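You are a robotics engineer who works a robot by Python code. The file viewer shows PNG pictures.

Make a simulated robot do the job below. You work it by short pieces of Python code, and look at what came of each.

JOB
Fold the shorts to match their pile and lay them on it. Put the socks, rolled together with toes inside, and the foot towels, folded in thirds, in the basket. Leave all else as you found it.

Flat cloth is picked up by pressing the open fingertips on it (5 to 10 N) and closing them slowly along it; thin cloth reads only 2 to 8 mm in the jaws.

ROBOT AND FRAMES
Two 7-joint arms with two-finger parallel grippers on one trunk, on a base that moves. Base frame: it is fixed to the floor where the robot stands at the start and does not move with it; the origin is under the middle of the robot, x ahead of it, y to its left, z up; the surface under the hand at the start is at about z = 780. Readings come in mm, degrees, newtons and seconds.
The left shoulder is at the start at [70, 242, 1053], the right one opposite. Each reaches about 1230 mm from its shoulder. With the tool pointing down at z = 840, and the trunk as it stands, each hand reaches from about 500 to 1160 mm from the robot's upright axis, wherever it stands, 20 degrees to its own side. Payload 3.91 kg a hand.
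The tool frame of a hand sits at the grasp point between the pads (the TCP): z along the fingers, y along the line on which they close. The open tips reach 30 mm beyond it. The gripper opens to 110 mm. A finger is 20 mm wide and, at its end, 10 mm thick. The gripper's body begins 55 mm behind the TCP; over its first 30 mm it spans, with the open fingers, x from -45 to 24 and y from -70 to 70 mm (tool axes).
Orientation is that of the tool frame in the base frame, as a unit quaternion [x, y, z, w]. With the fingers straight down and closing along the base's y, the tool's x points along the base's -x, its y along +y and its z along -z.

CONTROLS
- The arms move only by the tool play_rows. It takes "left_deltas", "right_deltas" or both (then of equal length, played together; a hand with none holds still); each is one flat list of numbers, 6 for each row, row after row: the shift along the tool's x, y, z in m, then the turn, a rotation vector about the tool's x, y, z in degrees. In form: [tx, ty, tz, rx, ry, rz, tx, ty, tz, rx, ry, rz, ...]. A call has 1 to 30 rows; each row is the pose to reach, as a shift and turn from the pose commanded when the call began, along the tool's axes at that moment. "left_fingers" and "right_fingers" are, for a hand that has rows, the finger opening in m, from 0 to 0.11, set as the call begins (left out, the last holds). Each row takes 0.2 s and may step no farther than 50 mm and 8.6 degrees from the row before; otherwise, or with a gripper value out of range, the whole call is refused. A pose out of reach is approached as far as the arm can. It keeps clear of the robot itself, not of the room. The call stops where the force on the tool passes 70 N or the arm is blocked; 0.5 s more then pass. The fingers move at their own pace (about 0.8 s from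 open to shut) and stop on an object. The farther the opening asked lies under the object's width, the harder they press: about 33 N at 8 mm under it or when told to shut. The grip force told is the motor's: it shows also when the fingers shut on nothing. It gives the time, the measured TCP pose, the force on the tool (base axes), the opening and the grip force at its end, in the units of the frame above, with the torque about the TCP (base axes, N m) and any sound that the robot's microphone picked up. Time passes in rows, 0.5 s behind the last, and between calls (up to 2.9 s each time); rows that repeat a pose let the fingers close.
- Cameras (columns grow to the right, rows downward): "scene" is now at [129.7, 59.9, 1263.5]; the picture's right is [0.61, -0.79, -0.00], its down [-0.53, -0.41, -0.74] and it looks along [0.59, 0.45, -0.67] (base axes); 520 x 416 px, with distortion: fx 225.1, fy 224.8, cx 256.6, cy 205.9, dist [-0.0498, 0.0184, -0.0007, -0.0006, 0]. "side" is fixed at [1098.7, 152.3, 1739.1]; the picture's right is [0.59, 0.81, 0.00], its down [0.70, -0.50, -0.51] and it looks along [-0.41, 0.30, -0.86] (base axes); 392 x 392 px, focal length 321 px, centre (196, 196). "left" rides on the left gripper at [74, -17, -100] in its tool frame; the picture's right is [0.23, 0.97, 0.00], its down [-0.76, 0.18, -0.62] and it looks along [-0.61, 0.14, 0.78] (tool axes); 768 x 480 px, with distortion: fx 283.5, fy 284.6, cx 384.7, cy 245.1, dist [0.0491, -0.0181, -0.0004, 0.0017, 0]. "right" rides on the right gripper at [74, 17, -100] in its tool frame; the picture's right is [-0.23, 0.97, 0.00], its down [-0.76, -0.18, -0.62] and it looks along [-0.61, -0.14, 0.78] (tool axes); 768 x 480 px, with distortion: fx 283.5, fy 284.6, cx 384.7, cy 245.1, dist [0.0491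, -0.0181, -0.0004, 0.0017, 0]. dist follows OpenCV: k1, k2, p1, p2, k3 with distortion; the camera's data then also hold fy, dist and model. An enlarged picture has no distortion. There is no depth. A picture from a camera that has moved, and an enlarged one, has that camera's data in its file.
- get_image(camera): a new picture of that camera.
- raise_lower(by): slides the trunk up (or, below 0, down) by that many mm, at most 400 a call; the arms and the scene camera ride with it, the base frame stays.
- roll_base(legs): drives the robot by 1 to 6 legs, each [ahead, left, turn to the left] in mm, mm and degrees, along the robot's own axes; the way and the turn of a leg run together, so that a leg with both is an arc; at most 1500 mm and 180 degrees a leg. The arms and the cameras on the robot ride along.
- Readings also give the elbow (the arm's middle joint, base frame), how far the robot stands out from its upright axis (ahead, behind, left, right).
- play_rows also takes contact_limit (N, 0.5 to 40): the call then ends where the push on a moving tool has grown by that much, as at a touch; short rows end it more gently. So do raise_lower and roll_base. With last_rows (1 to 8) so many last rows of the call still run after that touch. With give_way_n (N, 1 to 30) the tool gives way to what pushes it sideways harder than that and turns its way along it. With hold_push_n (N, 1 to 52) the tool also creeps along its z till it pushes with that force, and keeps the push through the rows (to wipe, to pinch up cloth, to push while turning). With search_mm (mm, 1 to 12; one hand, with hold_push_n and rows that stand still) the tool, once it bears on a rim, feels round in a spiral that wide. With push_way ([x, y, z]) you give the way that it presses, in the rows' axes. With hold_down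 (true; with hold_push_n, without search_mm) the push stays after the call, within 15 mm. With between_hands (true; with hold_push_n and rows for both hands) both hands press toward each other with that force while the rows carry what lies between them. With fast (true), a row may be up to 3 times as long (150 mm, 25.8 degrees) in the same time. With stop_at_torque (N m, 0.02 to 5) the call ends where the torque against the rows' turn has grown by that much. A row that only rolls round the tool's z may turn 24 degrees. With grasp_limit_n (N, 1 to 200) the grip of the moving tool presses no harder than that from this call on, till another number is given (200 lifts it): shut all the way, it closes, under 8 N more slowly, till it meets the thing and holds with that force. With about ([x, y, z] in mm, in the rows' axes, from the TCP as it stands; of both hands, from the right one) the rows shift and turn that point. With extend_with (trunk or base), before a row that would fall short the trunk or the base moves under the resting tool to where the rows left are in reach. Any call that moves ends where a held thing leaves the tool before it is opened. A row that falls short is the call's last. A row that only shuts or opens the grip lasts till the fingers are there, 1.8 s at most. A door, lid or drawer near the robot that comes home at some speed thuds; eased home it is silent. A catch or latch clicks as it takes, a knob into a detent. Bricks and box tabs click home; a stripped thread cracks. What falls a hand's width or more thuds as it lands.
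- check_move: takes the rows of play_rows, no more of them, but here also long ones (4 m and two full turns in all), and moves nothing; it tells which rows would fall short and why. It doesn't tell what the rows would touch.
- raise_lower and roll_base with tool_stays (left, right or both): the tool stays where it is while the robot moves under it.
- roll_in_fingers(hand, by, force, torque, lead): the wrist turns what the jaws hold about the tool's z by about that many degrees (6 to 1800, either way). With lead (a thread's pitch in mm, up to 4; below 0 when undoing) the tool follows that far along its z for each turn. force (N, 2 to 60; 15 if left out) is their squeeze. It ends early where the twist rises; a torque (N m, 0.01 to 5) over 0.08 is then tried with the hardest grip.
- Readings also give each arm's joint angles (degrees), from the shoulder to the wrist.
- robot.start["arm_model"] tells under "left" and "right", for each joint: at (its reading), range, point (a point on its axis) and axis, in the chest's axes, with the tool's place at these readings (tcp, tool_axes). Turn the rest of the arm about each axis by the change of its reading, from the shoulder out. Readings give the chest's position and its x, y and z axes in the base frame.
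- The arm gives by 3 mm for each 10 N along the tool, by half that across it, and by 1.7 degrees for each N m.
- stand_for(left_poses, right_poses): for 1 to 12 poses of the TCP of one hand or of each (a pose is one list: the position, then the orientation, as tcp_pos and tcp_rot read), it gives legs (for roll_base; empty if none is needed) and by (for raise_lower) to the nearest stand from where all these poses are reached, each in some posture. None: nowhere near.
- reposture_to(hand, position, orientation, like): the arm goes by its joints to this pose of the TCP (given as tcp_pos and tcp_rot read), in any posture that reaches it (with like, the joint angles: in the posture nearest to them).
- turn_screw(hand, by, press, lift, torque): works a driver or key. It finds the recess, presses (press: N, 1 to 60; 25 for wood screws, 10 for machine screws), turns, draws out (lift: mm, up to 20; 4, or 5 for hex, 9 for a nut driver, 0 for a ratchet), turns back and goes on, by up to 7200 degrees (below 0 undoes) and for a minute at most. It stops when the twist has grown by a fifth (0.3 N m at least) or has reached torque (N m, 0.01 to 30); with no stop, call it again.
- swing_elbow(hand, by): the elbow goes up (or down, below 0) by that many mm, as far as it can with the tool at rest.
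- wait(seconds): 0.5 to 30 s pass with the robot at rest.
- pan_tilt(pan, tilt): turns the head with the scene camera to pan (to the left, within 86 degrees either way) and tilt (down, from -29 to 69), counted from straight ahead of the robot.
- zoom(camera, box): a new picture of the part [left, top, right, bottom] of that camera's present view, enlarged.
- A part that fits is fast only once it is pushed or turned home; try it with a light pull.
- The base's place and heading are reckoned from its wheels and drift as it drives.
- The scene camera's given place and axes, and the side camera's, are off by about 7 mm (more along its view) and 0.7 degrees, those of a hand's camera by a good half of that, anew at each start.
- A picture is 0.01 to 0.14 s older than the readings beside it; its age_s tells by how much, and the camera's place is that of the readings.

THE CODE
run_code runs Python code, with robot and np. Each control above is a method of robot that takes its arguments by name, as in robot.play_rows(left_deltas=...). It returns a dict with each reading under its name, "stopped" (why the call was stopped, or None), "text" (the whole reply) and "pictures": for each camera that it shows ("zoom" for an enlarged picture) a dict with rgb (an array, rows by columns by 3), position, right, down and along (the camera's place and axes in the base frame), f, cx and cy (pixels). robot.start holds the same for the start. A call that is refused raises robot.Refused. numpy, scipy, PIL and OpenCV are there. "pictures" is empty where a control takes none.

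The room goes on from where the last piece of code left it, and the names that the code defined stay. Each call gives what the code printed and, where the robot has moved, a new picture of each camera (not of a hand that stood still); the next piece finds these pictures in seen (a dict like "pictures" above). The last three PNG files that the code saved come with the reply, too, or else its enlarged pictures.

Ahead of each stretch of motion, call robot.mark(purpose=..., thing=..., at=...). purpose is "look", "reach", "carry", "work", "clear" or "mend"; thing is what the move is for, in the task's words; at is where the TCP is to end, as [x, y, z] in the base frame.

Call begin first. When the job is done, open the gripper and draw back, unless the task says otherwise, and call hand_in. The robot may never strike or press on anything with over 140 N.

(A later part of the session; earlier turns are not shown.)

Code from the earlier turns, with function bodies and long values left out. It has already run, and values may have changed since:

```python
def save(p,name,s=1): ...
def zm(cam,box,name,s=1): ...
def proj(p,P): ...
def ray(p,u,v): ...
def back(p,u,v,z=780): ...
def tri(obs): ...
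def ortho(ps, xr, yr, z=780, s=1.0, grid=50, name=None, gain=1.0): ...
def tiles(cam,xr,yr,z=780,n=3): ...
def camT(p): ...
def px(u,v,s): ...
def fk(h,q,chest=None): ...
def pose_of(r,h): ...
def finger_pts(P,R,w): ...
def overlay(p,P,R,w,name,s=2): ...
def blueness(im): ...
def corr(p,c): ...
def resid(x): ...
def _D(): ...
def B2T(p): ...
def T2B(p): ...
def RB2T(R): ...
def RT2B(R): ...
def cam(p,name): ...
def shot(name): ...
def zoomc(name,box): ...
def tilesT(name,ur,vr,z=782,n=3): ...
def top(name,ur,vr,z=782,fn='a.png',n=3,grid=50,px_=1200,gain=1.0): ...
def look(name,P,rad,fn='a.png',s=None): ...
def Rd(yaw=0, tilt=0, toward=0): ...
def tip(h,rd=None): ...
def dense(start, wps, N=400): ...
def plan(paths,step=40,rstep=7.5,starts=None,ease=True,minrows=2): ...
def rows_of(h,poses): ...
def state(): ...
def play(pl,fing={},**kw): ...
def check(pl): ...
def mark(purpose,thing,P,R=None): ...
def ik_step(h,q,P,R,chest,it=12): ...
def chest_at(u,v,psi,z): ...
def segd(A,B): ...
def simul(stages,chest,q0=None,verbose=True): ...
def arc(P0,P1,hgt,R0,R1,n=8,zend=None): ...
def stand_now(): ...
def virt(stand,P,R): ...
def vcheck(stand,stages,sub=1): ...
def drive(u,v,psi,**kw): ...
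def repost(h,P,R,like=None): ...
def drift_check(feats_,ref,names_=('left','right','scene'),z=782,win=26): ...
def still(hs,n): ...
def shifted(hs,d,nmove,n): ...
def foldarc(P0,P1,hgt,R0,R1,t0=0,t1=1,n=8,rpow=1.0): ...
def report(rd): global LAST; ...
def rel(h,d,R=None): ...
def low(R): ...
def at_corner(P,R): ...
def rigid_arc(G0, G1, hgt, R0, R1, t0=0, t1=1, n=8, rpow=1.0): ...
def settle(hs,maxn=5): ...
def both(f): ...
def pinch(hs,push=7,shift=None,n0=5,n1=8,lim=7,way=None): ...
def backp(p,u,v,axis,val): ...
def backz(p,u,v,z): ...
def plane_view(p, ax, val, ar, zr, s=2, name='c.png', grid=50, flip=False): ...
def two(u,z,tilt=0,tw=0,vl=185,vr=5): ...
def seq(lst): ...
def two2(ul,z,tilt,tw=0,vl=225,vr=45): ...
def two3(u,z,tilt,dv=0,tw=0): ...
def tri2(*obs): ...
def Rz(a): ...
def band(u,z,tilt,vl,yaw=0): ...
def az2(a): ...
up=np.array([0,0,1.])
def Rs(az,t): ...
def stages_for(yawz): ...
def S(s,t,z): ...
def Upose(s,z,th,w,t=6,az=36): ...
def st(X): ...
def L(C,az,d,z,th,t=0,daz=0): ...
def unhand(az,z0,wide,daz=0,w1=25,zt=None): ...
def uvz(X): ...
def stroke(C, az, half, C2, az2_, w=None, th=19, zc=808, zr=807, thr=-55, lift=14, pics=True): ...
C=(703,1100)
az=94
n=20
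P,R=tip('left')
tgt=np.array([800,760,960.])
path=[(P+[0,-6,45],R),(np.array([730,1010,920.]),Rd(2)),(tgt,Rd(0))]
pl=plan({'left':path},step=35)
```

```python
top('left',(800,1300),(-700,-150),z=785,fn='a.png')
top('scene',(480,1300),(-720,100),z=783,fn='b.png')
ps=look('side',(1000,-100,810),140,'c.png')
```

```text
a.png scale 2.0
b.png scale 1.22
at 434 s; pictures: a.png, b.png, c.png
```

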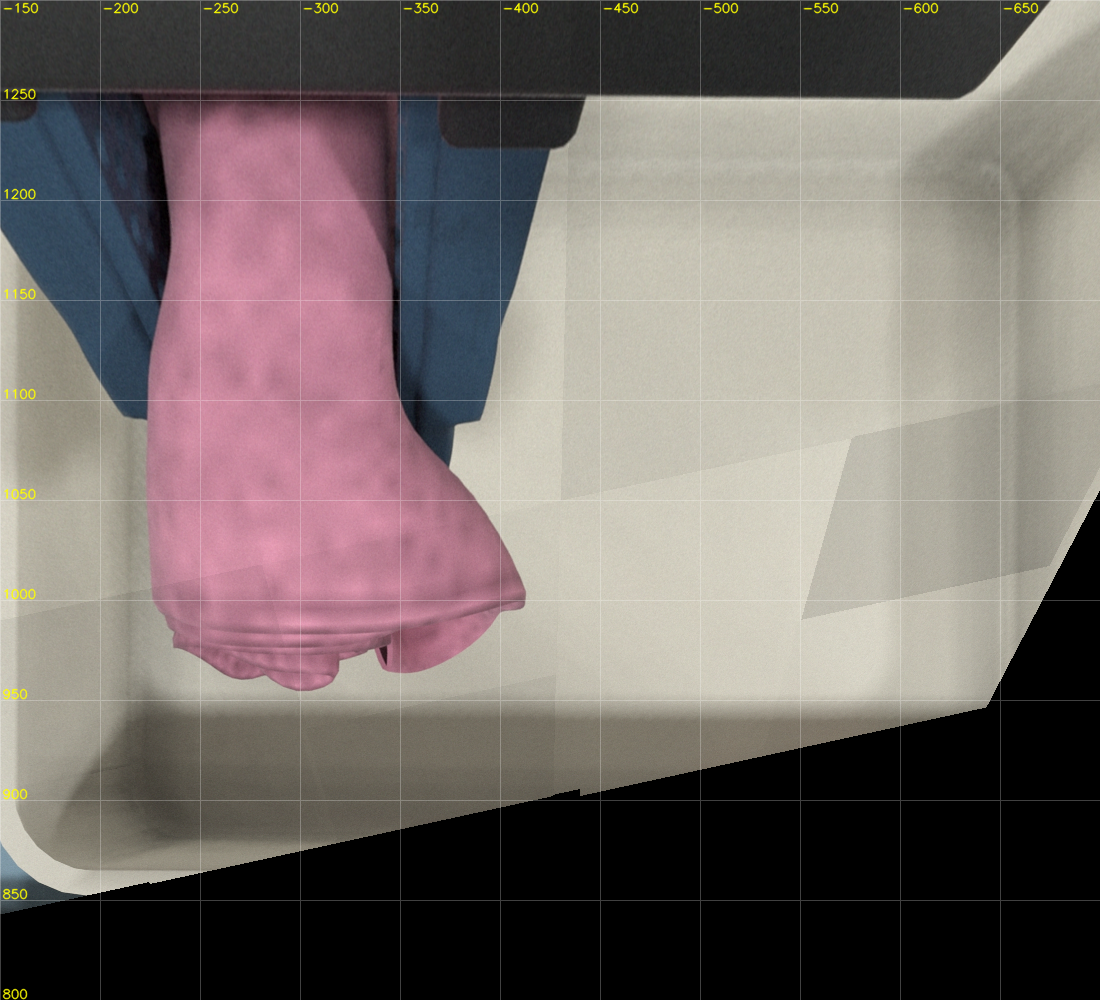

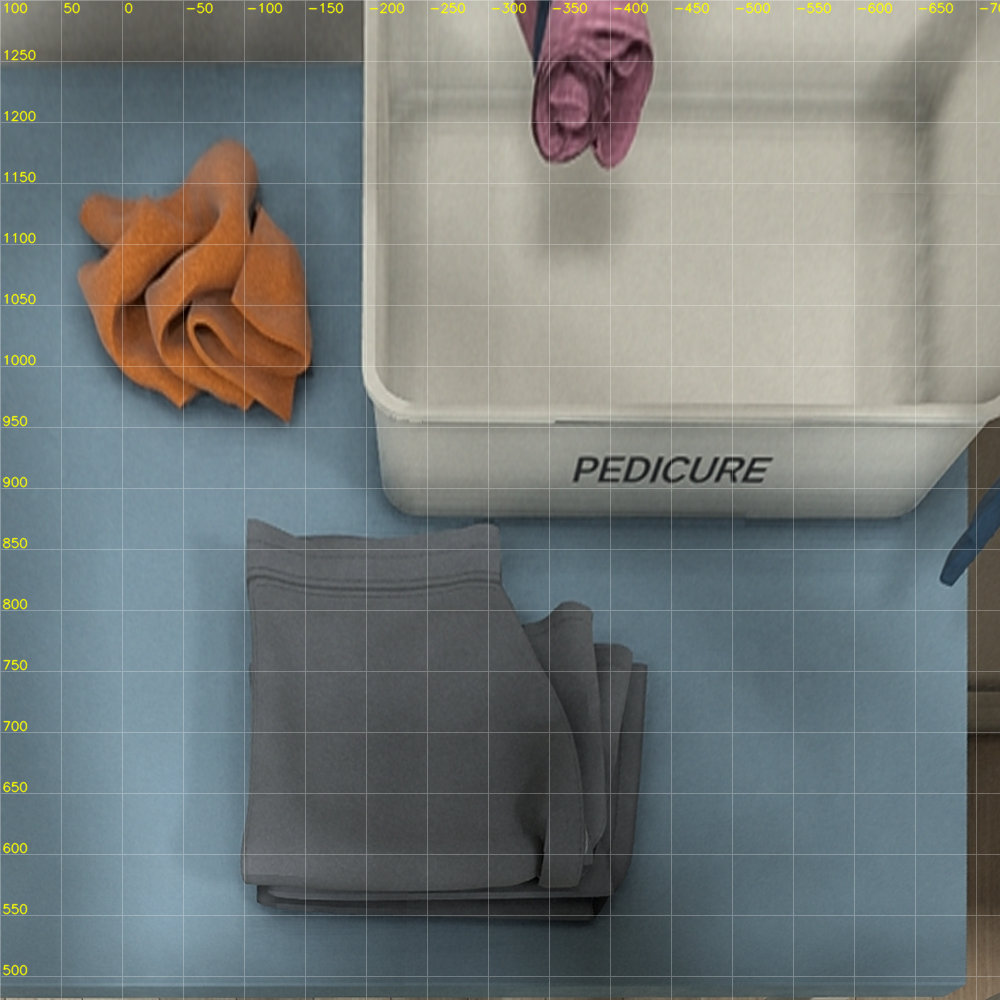

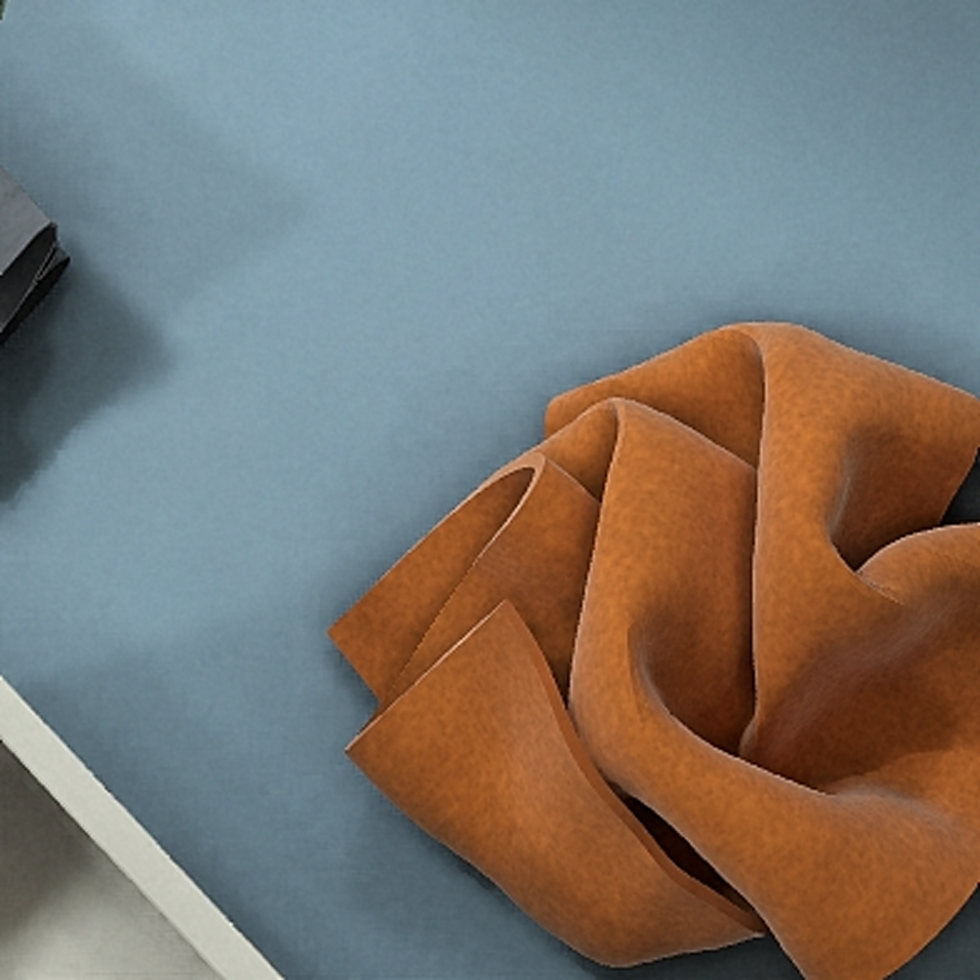

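```python
C=(938,-296)
path=[(np.array([945,-292,880.]),Rs(90,12)),(np.array([938,-284,822.]),Rs(90,28)),(np.array([938,-294,806.]),Rs(90,32))]
pl=plan({'left':path},step=22); print(len(pl['left'])); check(pl)
mark('carry','socks',*path[-1])
rd=play(pl); state()
look('scene',(938,-296,830),120,'a.png')
look('left',(938,-296,825),90,'b.png')
look('side',(938,-270,825),90,'c.png')
```

```text
9
check: every row is in reach
left tip [ 938.4 -294.8  806.6] z [-0.0, 0.53, -0.85] y [-0.0, 0.85, 0.53] w 28.9 gf 2.1 F [0.6 1.  1.5] q [87, 0, -110, 65, 82, -100, 66] elb [694, 6, 1163]
right tip [ 703.8 -613.   909.1] z [-0.0, 0.0, -1.0] y [0.36, 0.93, -0.0] w 48.1 gf 0.0 F [-0.2 -0.4  0. ] q [77, 74, -84, 122, 83, -87, 69] elb [334, -955, 1168]
at 437 s; pictures: scene, left, side, a.png, b.png, c.png
```

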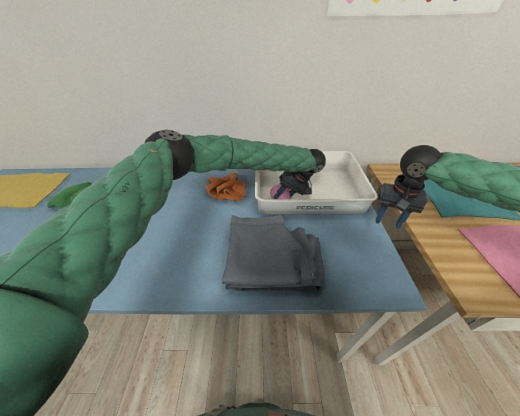

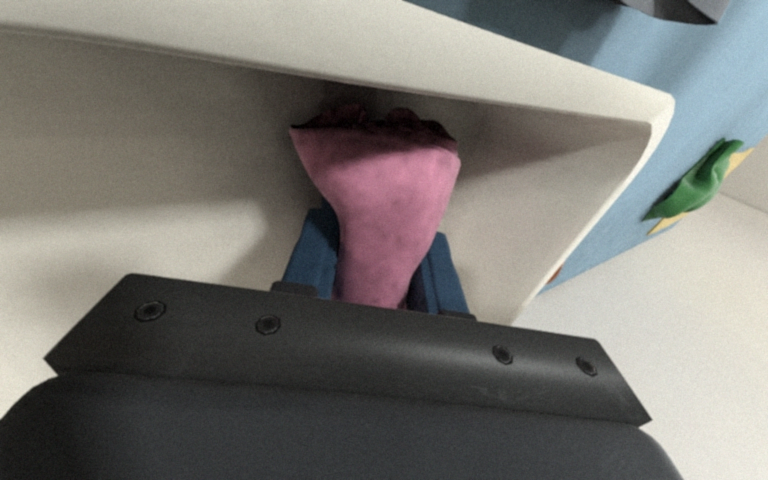

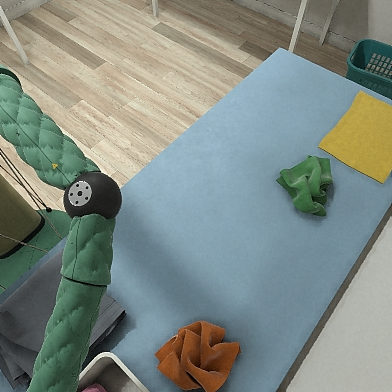

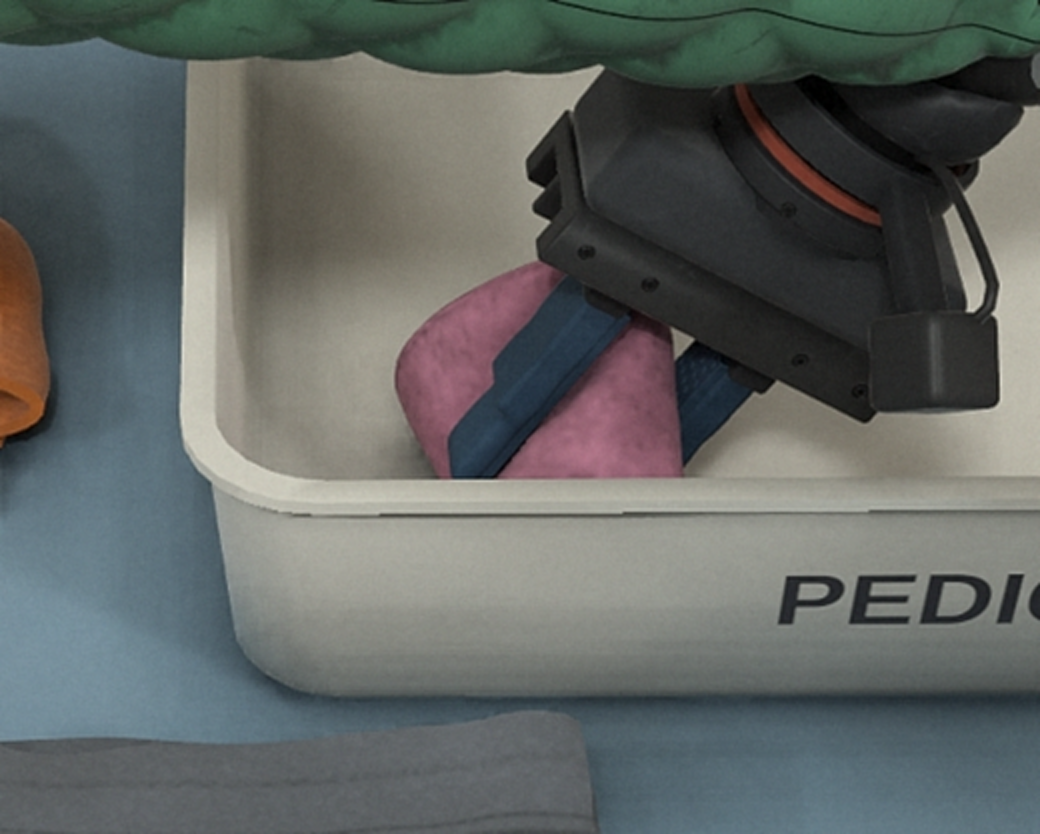

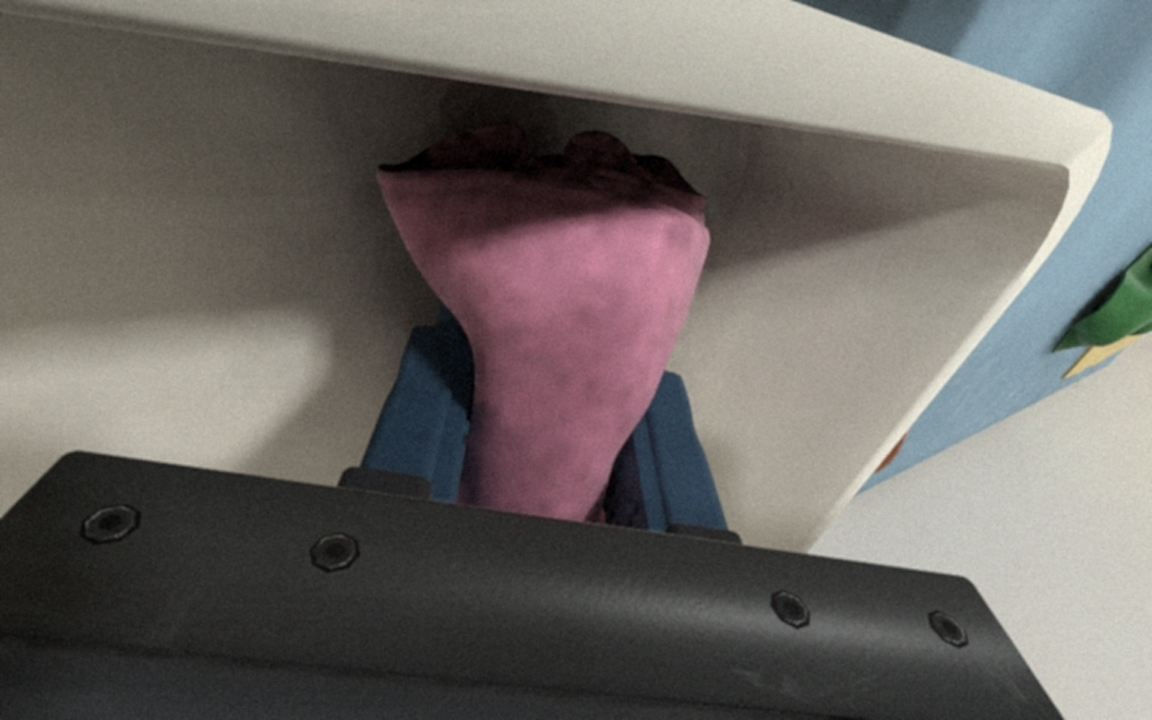

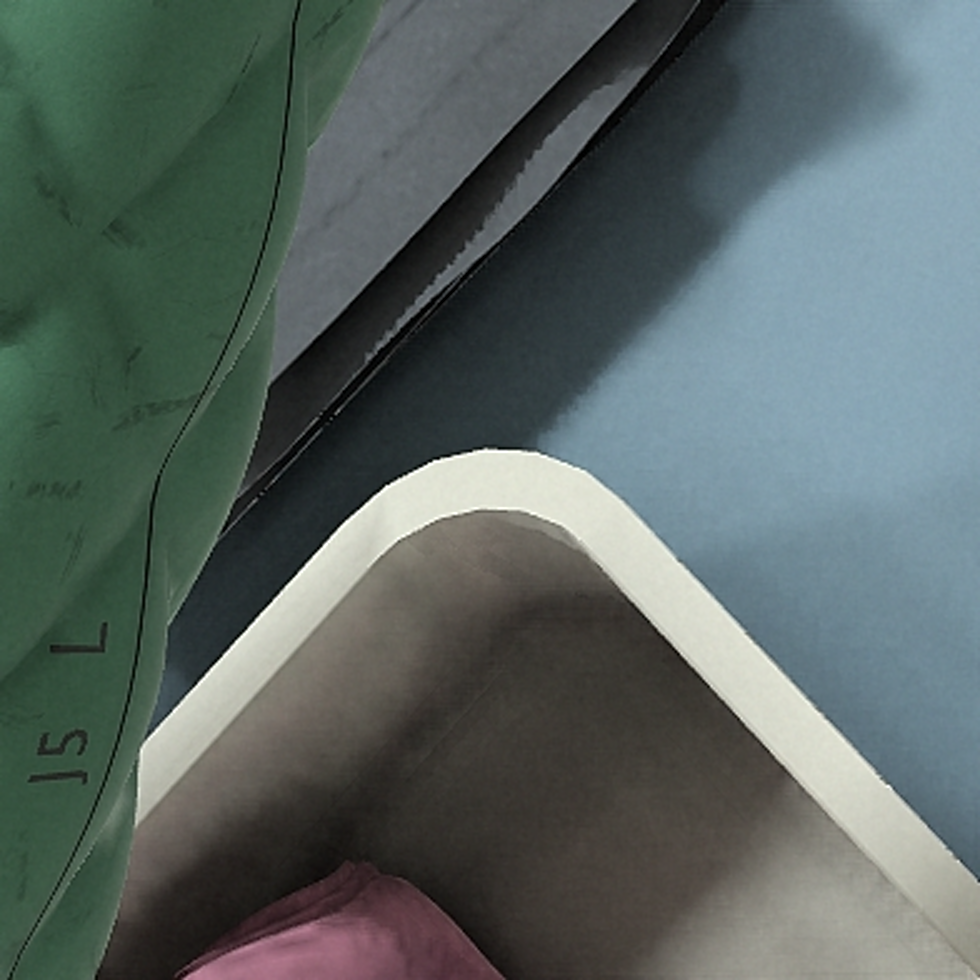

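```python
C=tip('left')[0]
mark('clear','socks',np.array([950,-300,930.]),Rd(0))
play({'left':[L(C,90,-1,808,30),L(C,90,-4,809,25),L(C,90,-7,809,19)]},{'left':44},grasp_limit_n=200)
pl=plan({'left':[L(C,90,-12,812,8),L(C,90,-13,850,2),(np.array([950,-296,935.]),Rd(0))]},step=20,ease=False)
rd=play(pl,{'left':92}); state()
plf=look('left',(938,-305,815),90,'a.png')
pc=look('scene',(938,-300,830),120,'b.png')
```

```text
left tip [ 949.7 -295.2  934.8] z [-0.0, 0.0, -1.0] y [0.0, 1.0, 0.0] w 92.2 gf 0.0 F [-0.2  0.  -0.5] q [90, 15, -94, 79, 90, -86, 64] elb [688, 140, 1199]
right tip [ 703.8 -612.8  909.3] z [-0.0, 0.0, -1.0] y [0.36, 0.93, -0.0] w 48.1 gf 0.0 F [ 0.2 -0.1  0.1] q [77, 74, -83, 122, 83, -87, 69] elb [334, -955, 1167]
at 440 s; pictures: scene, left, side, a.png, b.png
```

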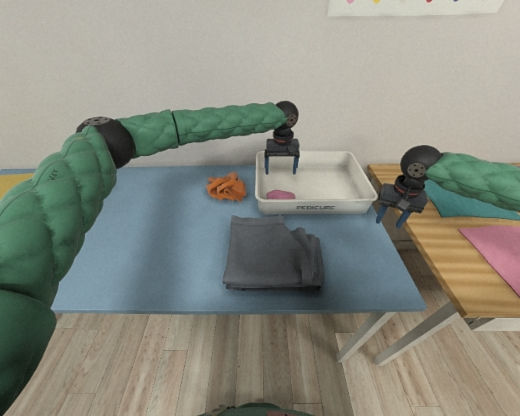

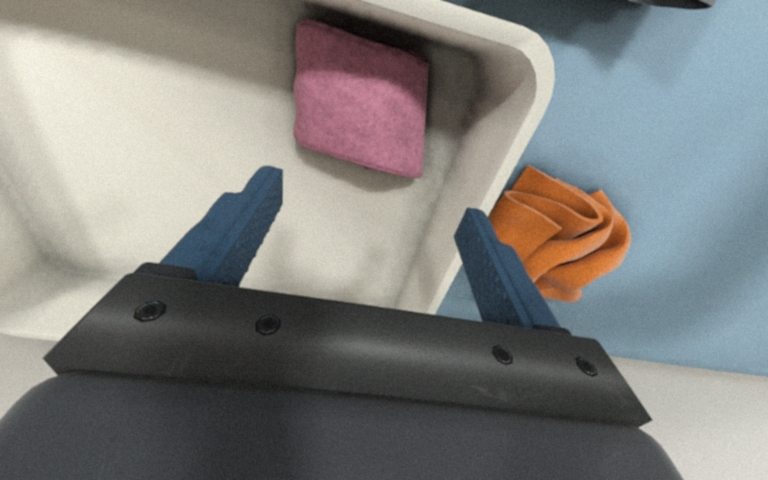

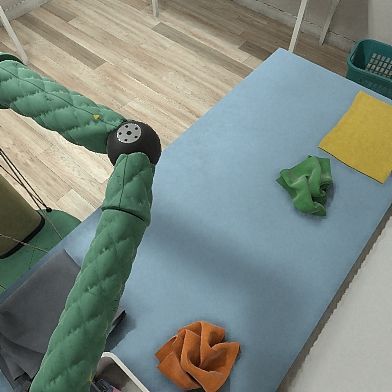

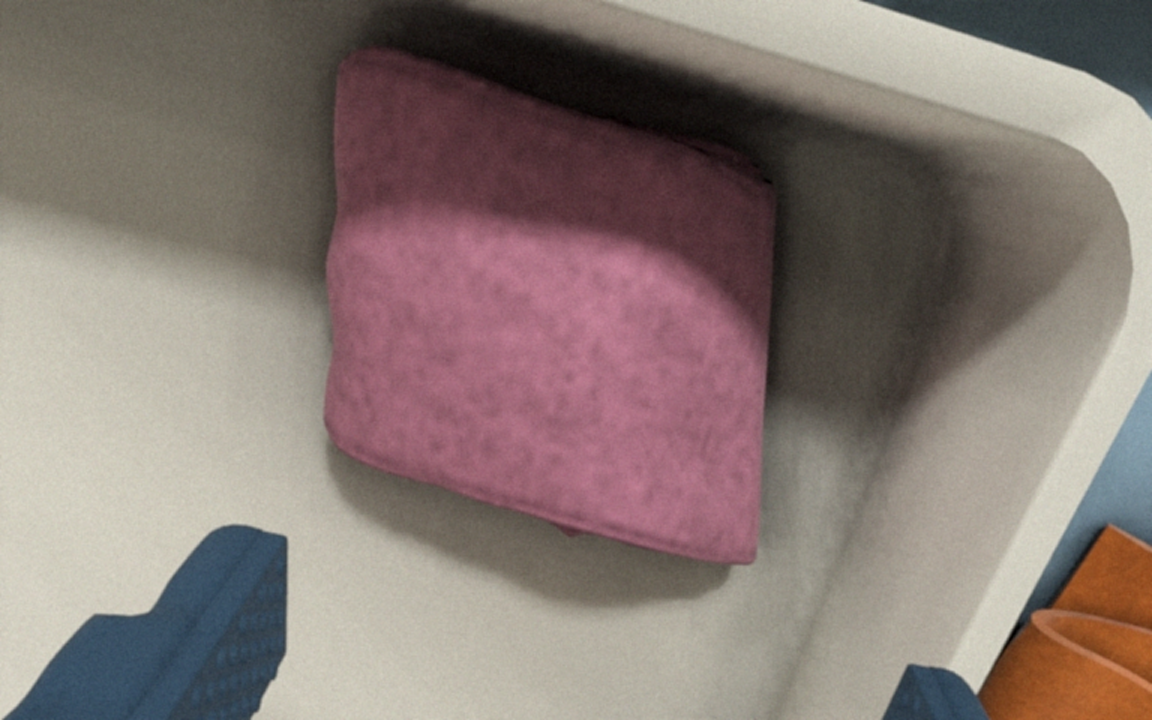

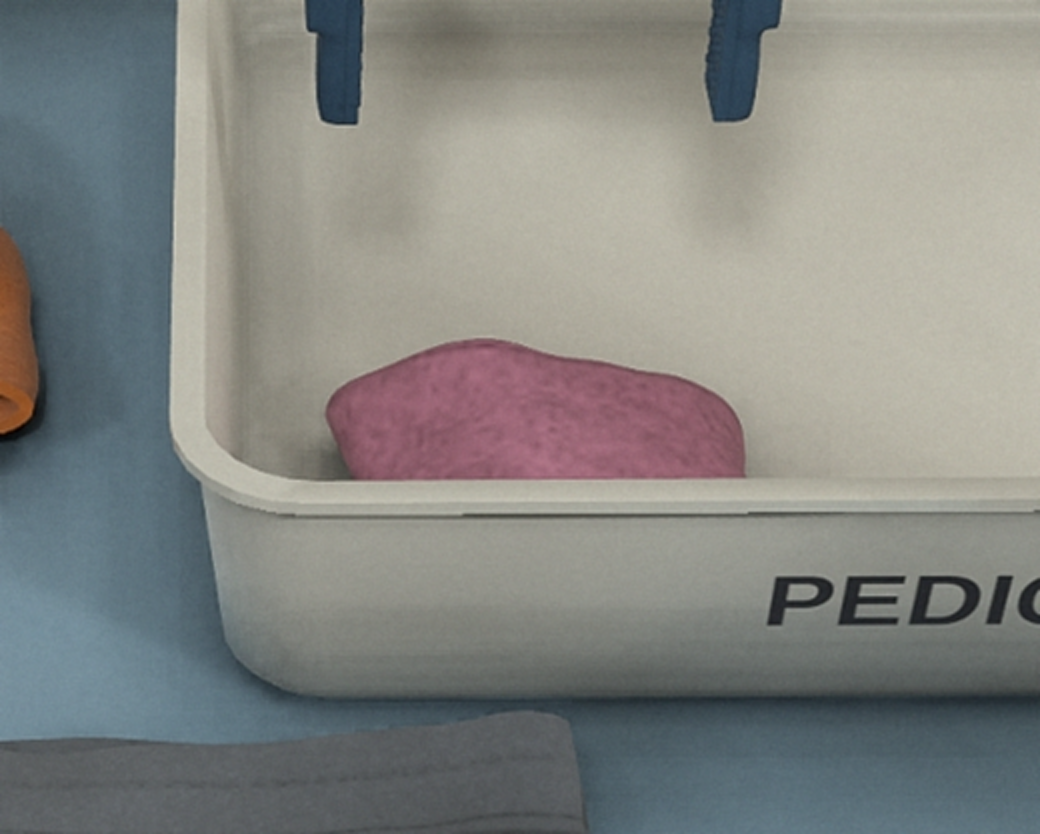

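```python
top('left',(860,1030),(-400,-180),z=806,fn='a.png',grid=20,px_=1000)
for nm,obs in dict(farL=((plf,752,560),(pc,327,412)),farR=((plf,326,430),(pc,743,430)),top=((plf,640,541),(pc,482,339))).items():
    X,r=tri2(*obs); print(nm,uvz(X),r)
```

```text
a.png scale 4.545
farL u 986 v -244 z 797 [1. 1.]
farR u 977 v -369 z 796 [1.2 1.2]
top u 969 v -285 z 839 [3.5 3.5]
at 440 s; pictures: a.png
```

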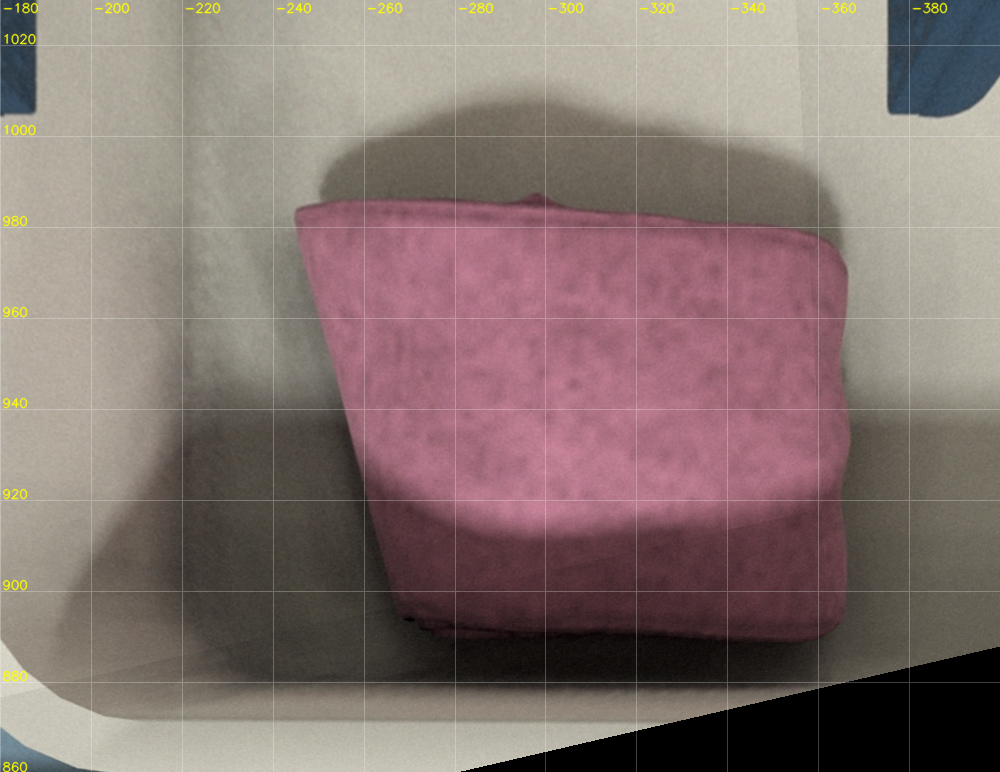

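```python
C=(938,-293); az=84
mark('mend','socks',*L(C,az,0,805,12))
rd=play(plan({'left':[L(C,az,0,850,10),L(C,az,0,804.5,12)]},step=20),{'left':72}); state()
look('left',(938,-300,815),90,'a.png')
P,R=tip('left'); tgt=L(C,az,2,813,12)[0]; n=14
rd=play({'left':[(P+(tgt-P)*np.clip((i-2)/10,0,1),R) for i in range(n)]},{'left':0},grasp_limit_n=7); state()
rd=play(plan({'left':[L(C,86,8,840,6),L((940,-293),90,22,878,-6)]},step=16)); state()
look('left',(940,-275,870),90,'b.png')
look('scene',(940,-275,865),120,'c.png')
```

```text
left tip [ 938.  -293.3  805.9] z [0.02, 0.2, -0.98] y [0.09, 0.97, 0.21] w 72.1 gf 0.0 F [0.9 0.2 3.6] q [85, 10, -102, 75, 82, -86, 61] elb [692, 93, 1152]
right tip [ 703.6 -612.7  909.4] z [-0.0, 0.0, -1.0] y [0.36, 0.93, -0.0] w 48.1 gf 0.0 F [ 0.  -0.2 -0.1] q [77, 74, -83, 122, 83, -87, 69] elb [334, -955, 1167]
left tip [ 937.9 -291.   811.4] z [0.02, 0.21, -0.98] y [0.1, 0.97, 0.21] w 18.3 gf 6.4 F [0.5 0.2 0.4] q [86, 10, -102, 75, 82, -86, 61] elb [693, 96, 1154]
right tip [ 703.9 -612.8  909.2] z [-0.0, 0.0, -1.0] y [0.36, 0.93, -0.0] w 48.1 gf 0.0 F [ 0.  -0.3  0. ] q [77, 74, -83, 122, 83, -87, 69] elb [334, -955, 1167]
left tip [ 940.1 -270.4  878.4] z [-0.0, -0.1, -0.99] y [0.0, 0.99, -0.1] w 18.1 gf 5.1 F [-0.3  0.1 -1.3] q [85, 19, -93, 82, 89, -79, 63] elb [676, 183, 1157]
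right tip [ 703.8 -612.9  909.2] z [-0.0, 0.0, -1.0] y [0.36, 0.93, -0.0] w 48.1 gf 0.1 F [-0.  -0.2 -0.1] q [77, 74, -83, 122, 84, -87, 69] elb [332, -956, 1167]
at 451 s; pictures: scene, left, side, a.png, b.png, c.png
```

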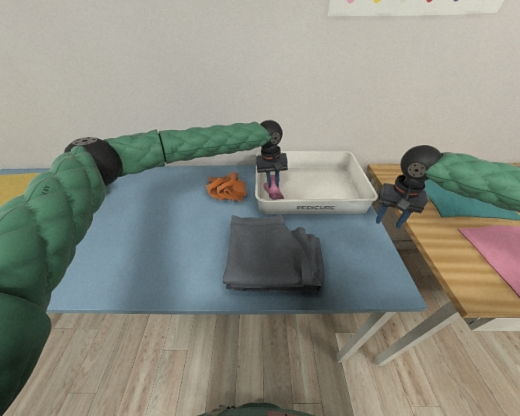

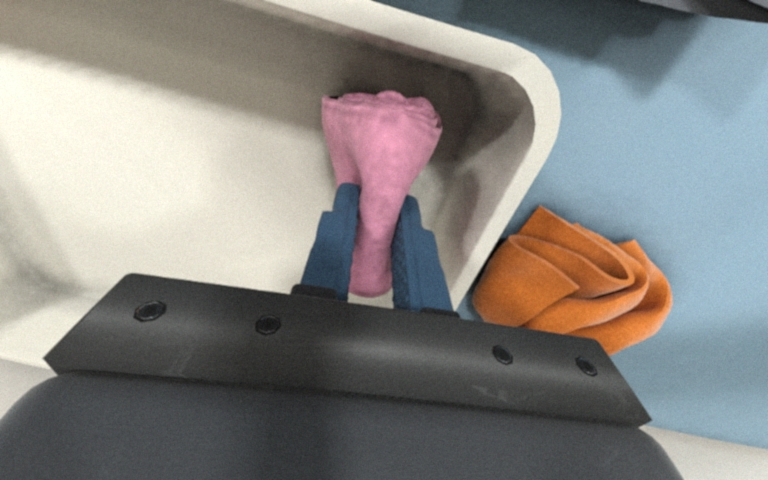

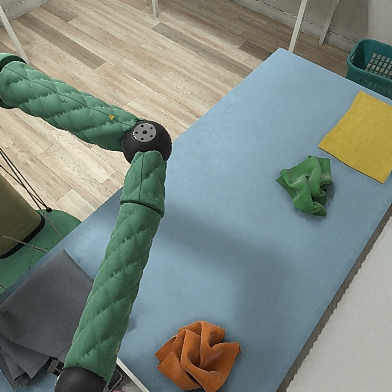

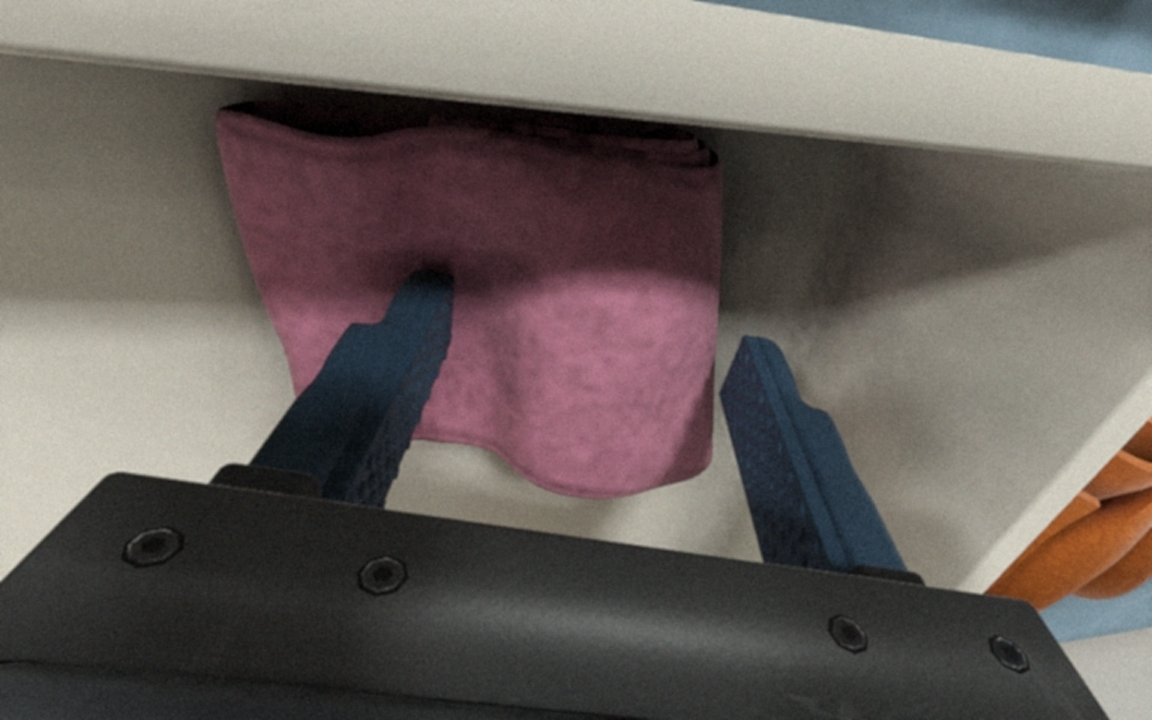

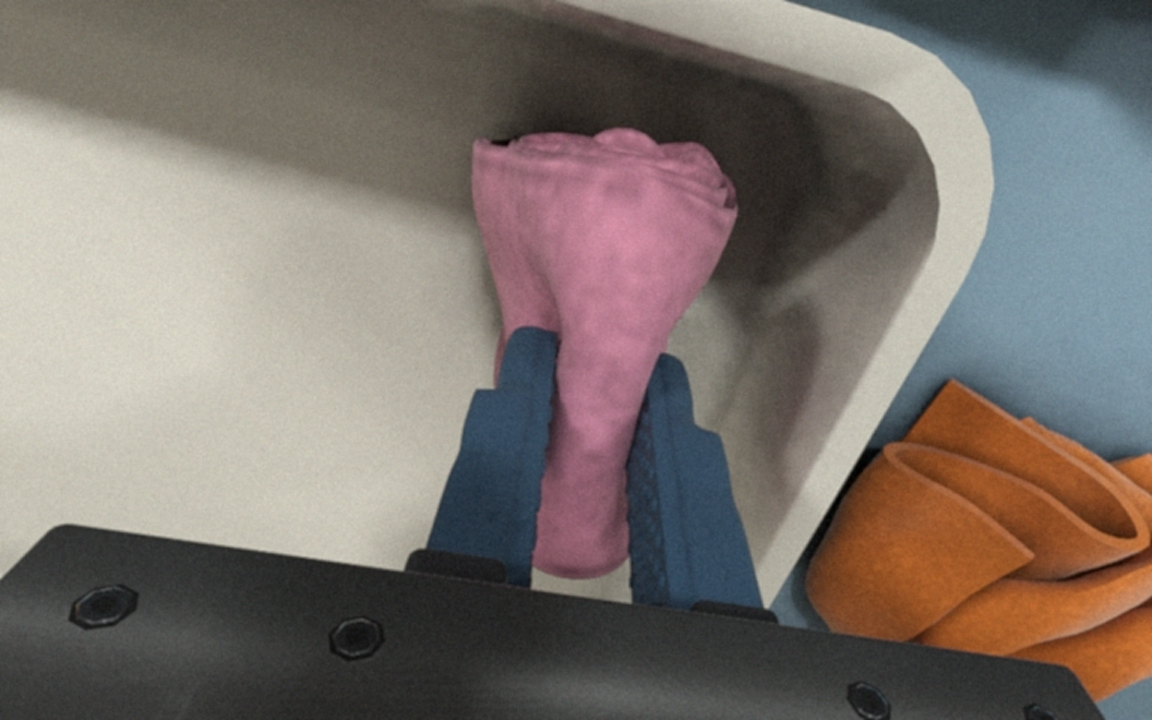

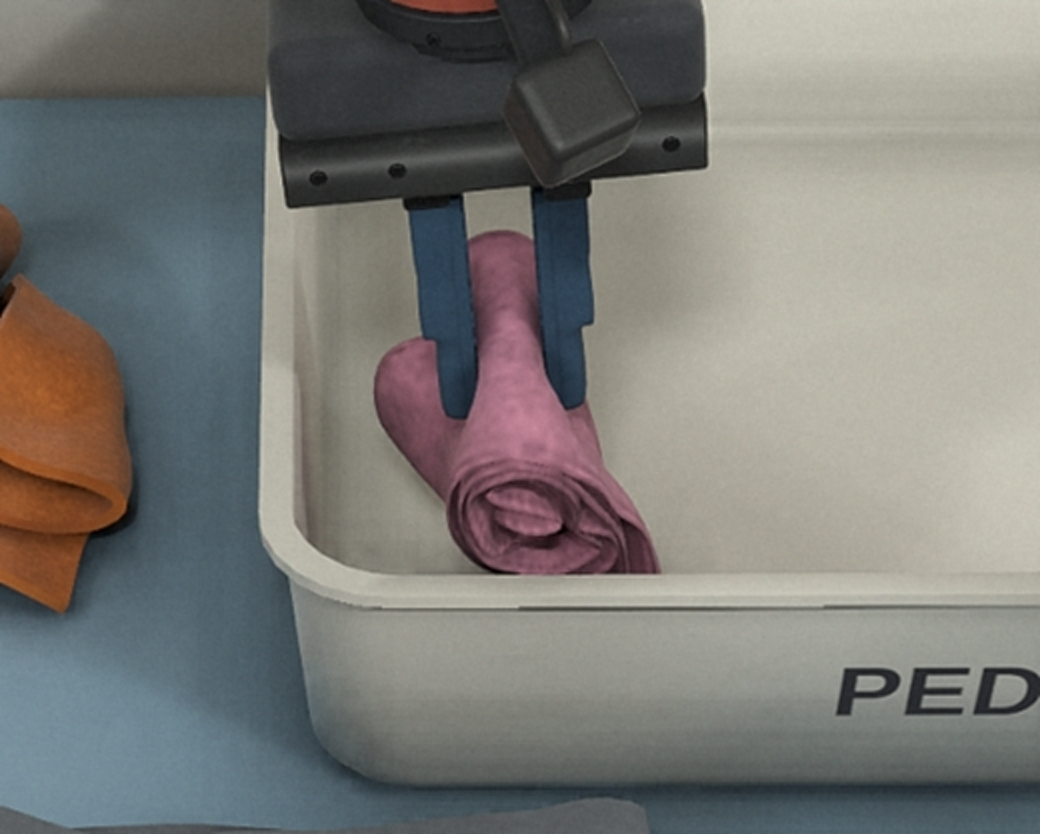

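```python
path=[(np.array([940,-306,864.]),Rs(90,-12)),(np.array([940,-333,838.]),Rs(90,-20)),(np.array([940,-340,813.]),Rs(90,-28))]
mark('mend','socks',*path[-1])
rd=play(plan({'left':path},step=14)); state()
look('left',(940,-335,815),90,'a.png')
C=tip('left')[0]
mark('clear','socks',np.array([955,-325,935.]),Rd(0))
play({'left':[L(C,90,1,814,-25),L(C,90,3,814,-19),L(C,90,5,813,-13)]},{'left':40},grasp_limit_n=200)
pl=plan({'left':[L(C,90,8,816,-4),L(C,90,8,855,0),(np.array([975,-325,935.]),Rd(0))]},step=20,ease=False)
rd=play(pl,{'left':94}); state()
plf=look('left',(940,-330,815),90,'b.png')
pc=look('scene',(940,-320,830),120,'c.png')
```

```text
left tip [ 941.4 -339.7  813.9] z [0.0, -0.47, -0.88] y [-0.0, 0.88, -0.47] w 18.0 gf 5.3 F [-0.4  0.8 -0.4] q [74, 19, -86, 80, 90, -61, 57] elb [659, 185, 1063]
right tip [ 703.8 -612.9  909.2] z [-0.0, 0.0, -1.0] y [0.36, 0.93, -0.0] w 48.1 gf 0.1 F [-0.  -0.2 -0.2] q [77, 74, -83, 122, 84, -87, 69] elb [332, -956, 1167]
left tip [ 974.9 -324.   935.6] z [0.0, -0.0, -1.0] y [0.0, 1.0, -0.0] w 94.0 gf 0.1 F [-0.4  0.1 -0.2] q [89, 10, -93, 72, 90, -86, 62] elb [694, 102, 1195]
right tip [ 703.9 -612.9  909.1] z [-0.0, 0.0, -1.0] y [0.36, 0.93, -0.0] w 48.1 gf 0.1 F [ 0.   0.  -0.3] q [77, 74, -83, 122, 83, -87, 69] elb [334, -955, 1167]
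at 458 s; pictures: scene, left, side, a.png, b.png, c.png
```

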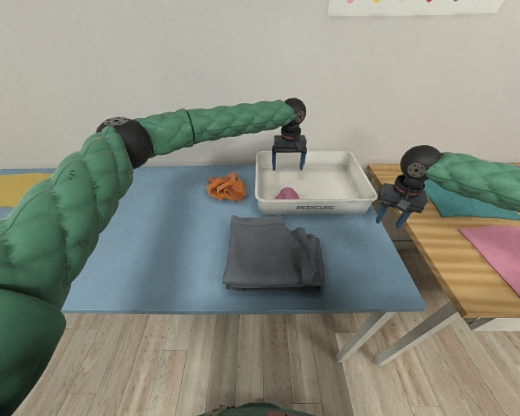

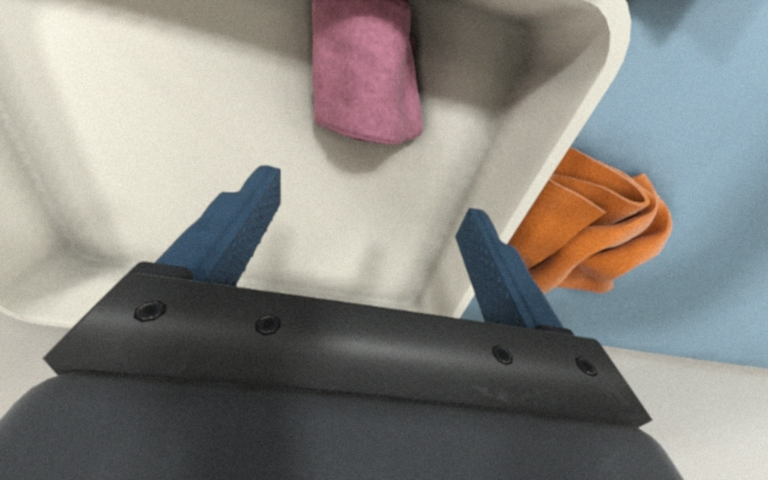

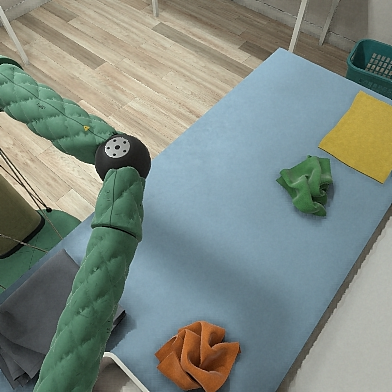

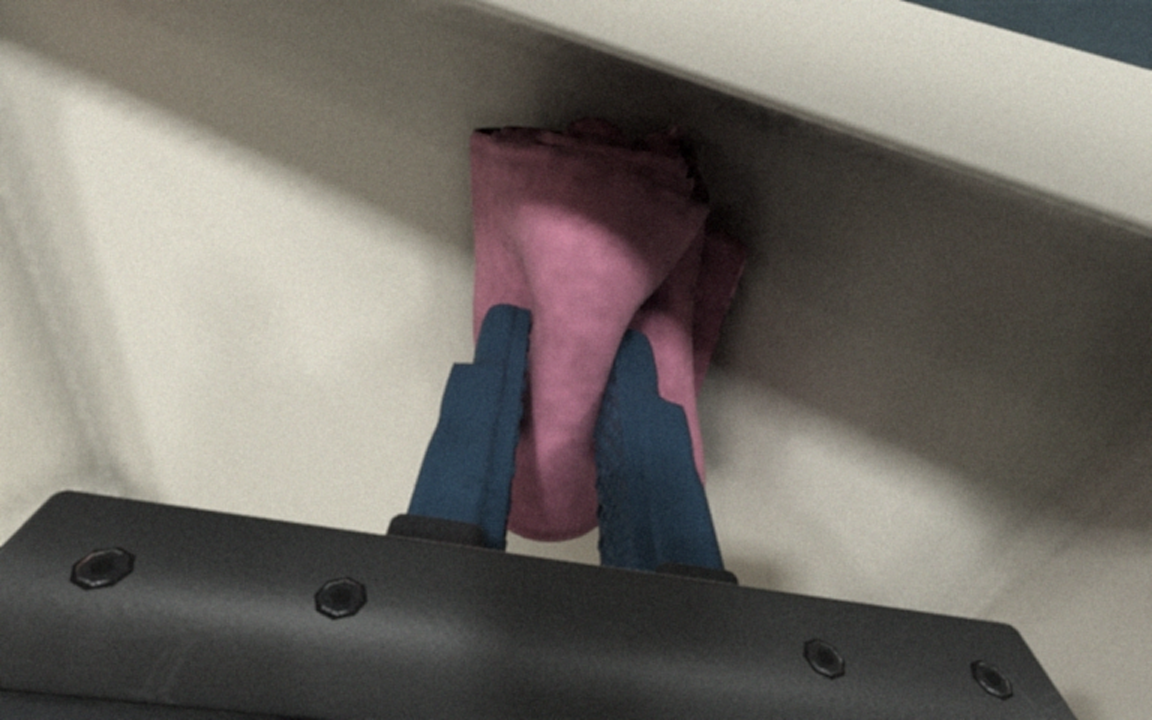

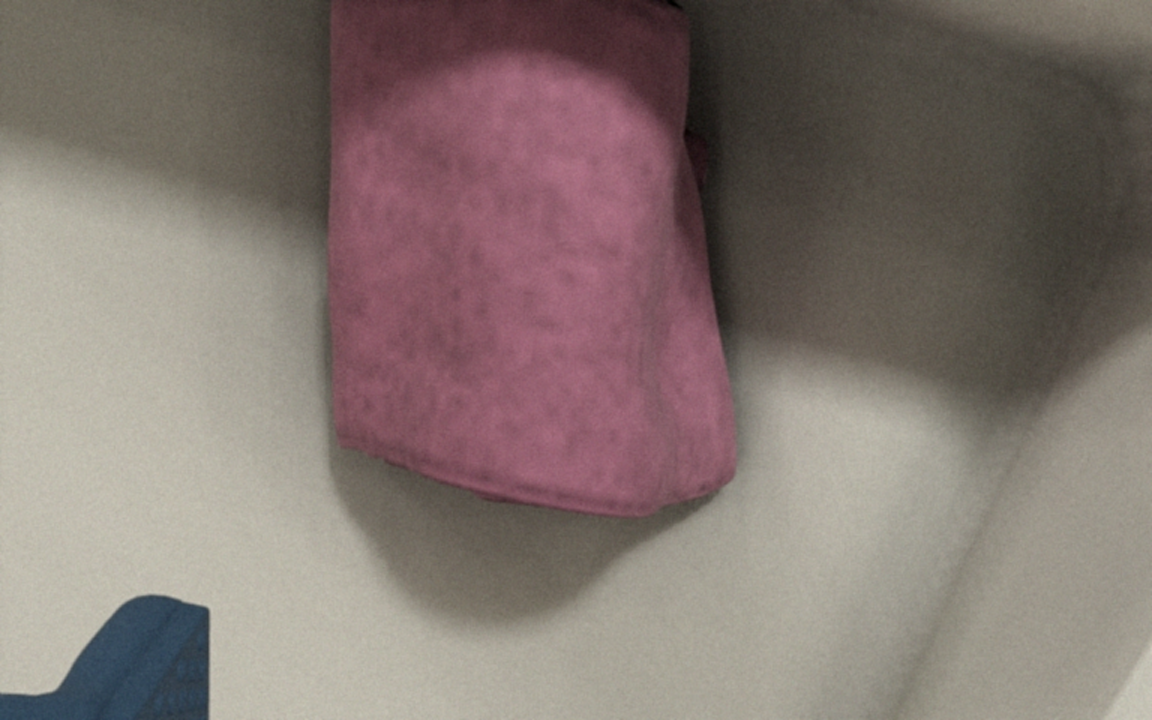

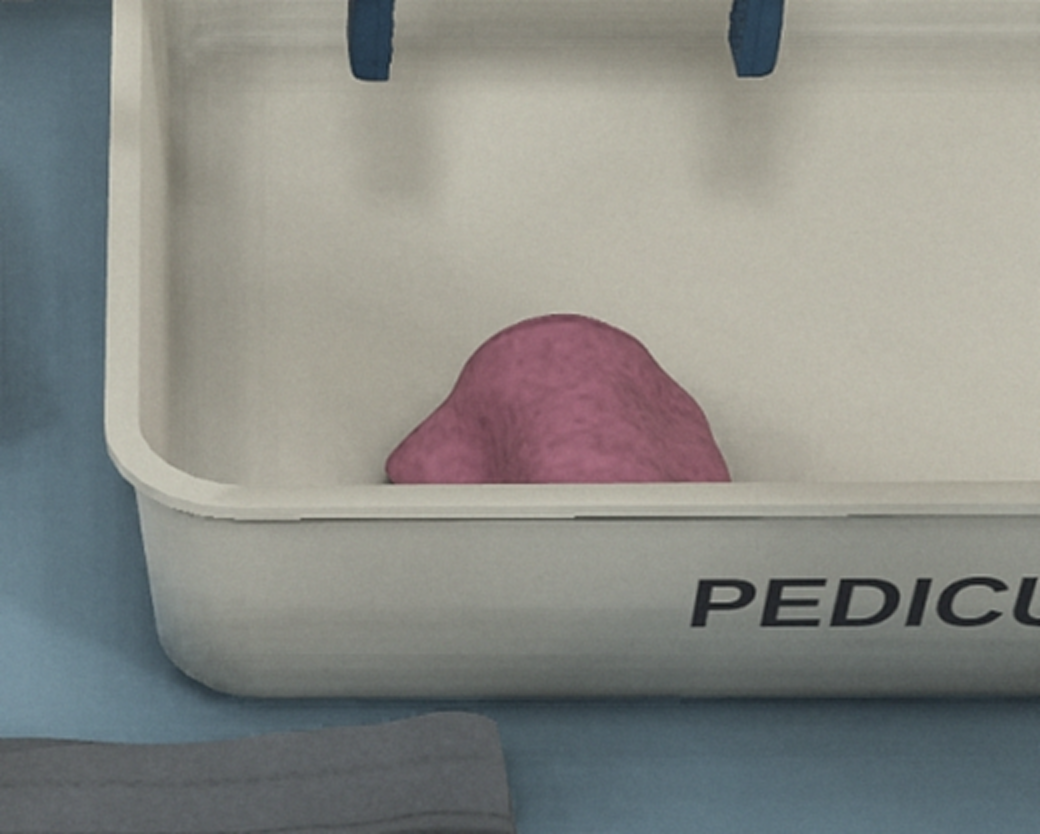

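```python
ps=look('side',(1050,-60,810),130,'a.png')
pc=look('scene',(1050,-60,810),130,'b.png')
plf=look('left',(1030,-70,810),130,'c.png')
```

```text
at 458 s; pictures: a.png, b.png, c.png
```

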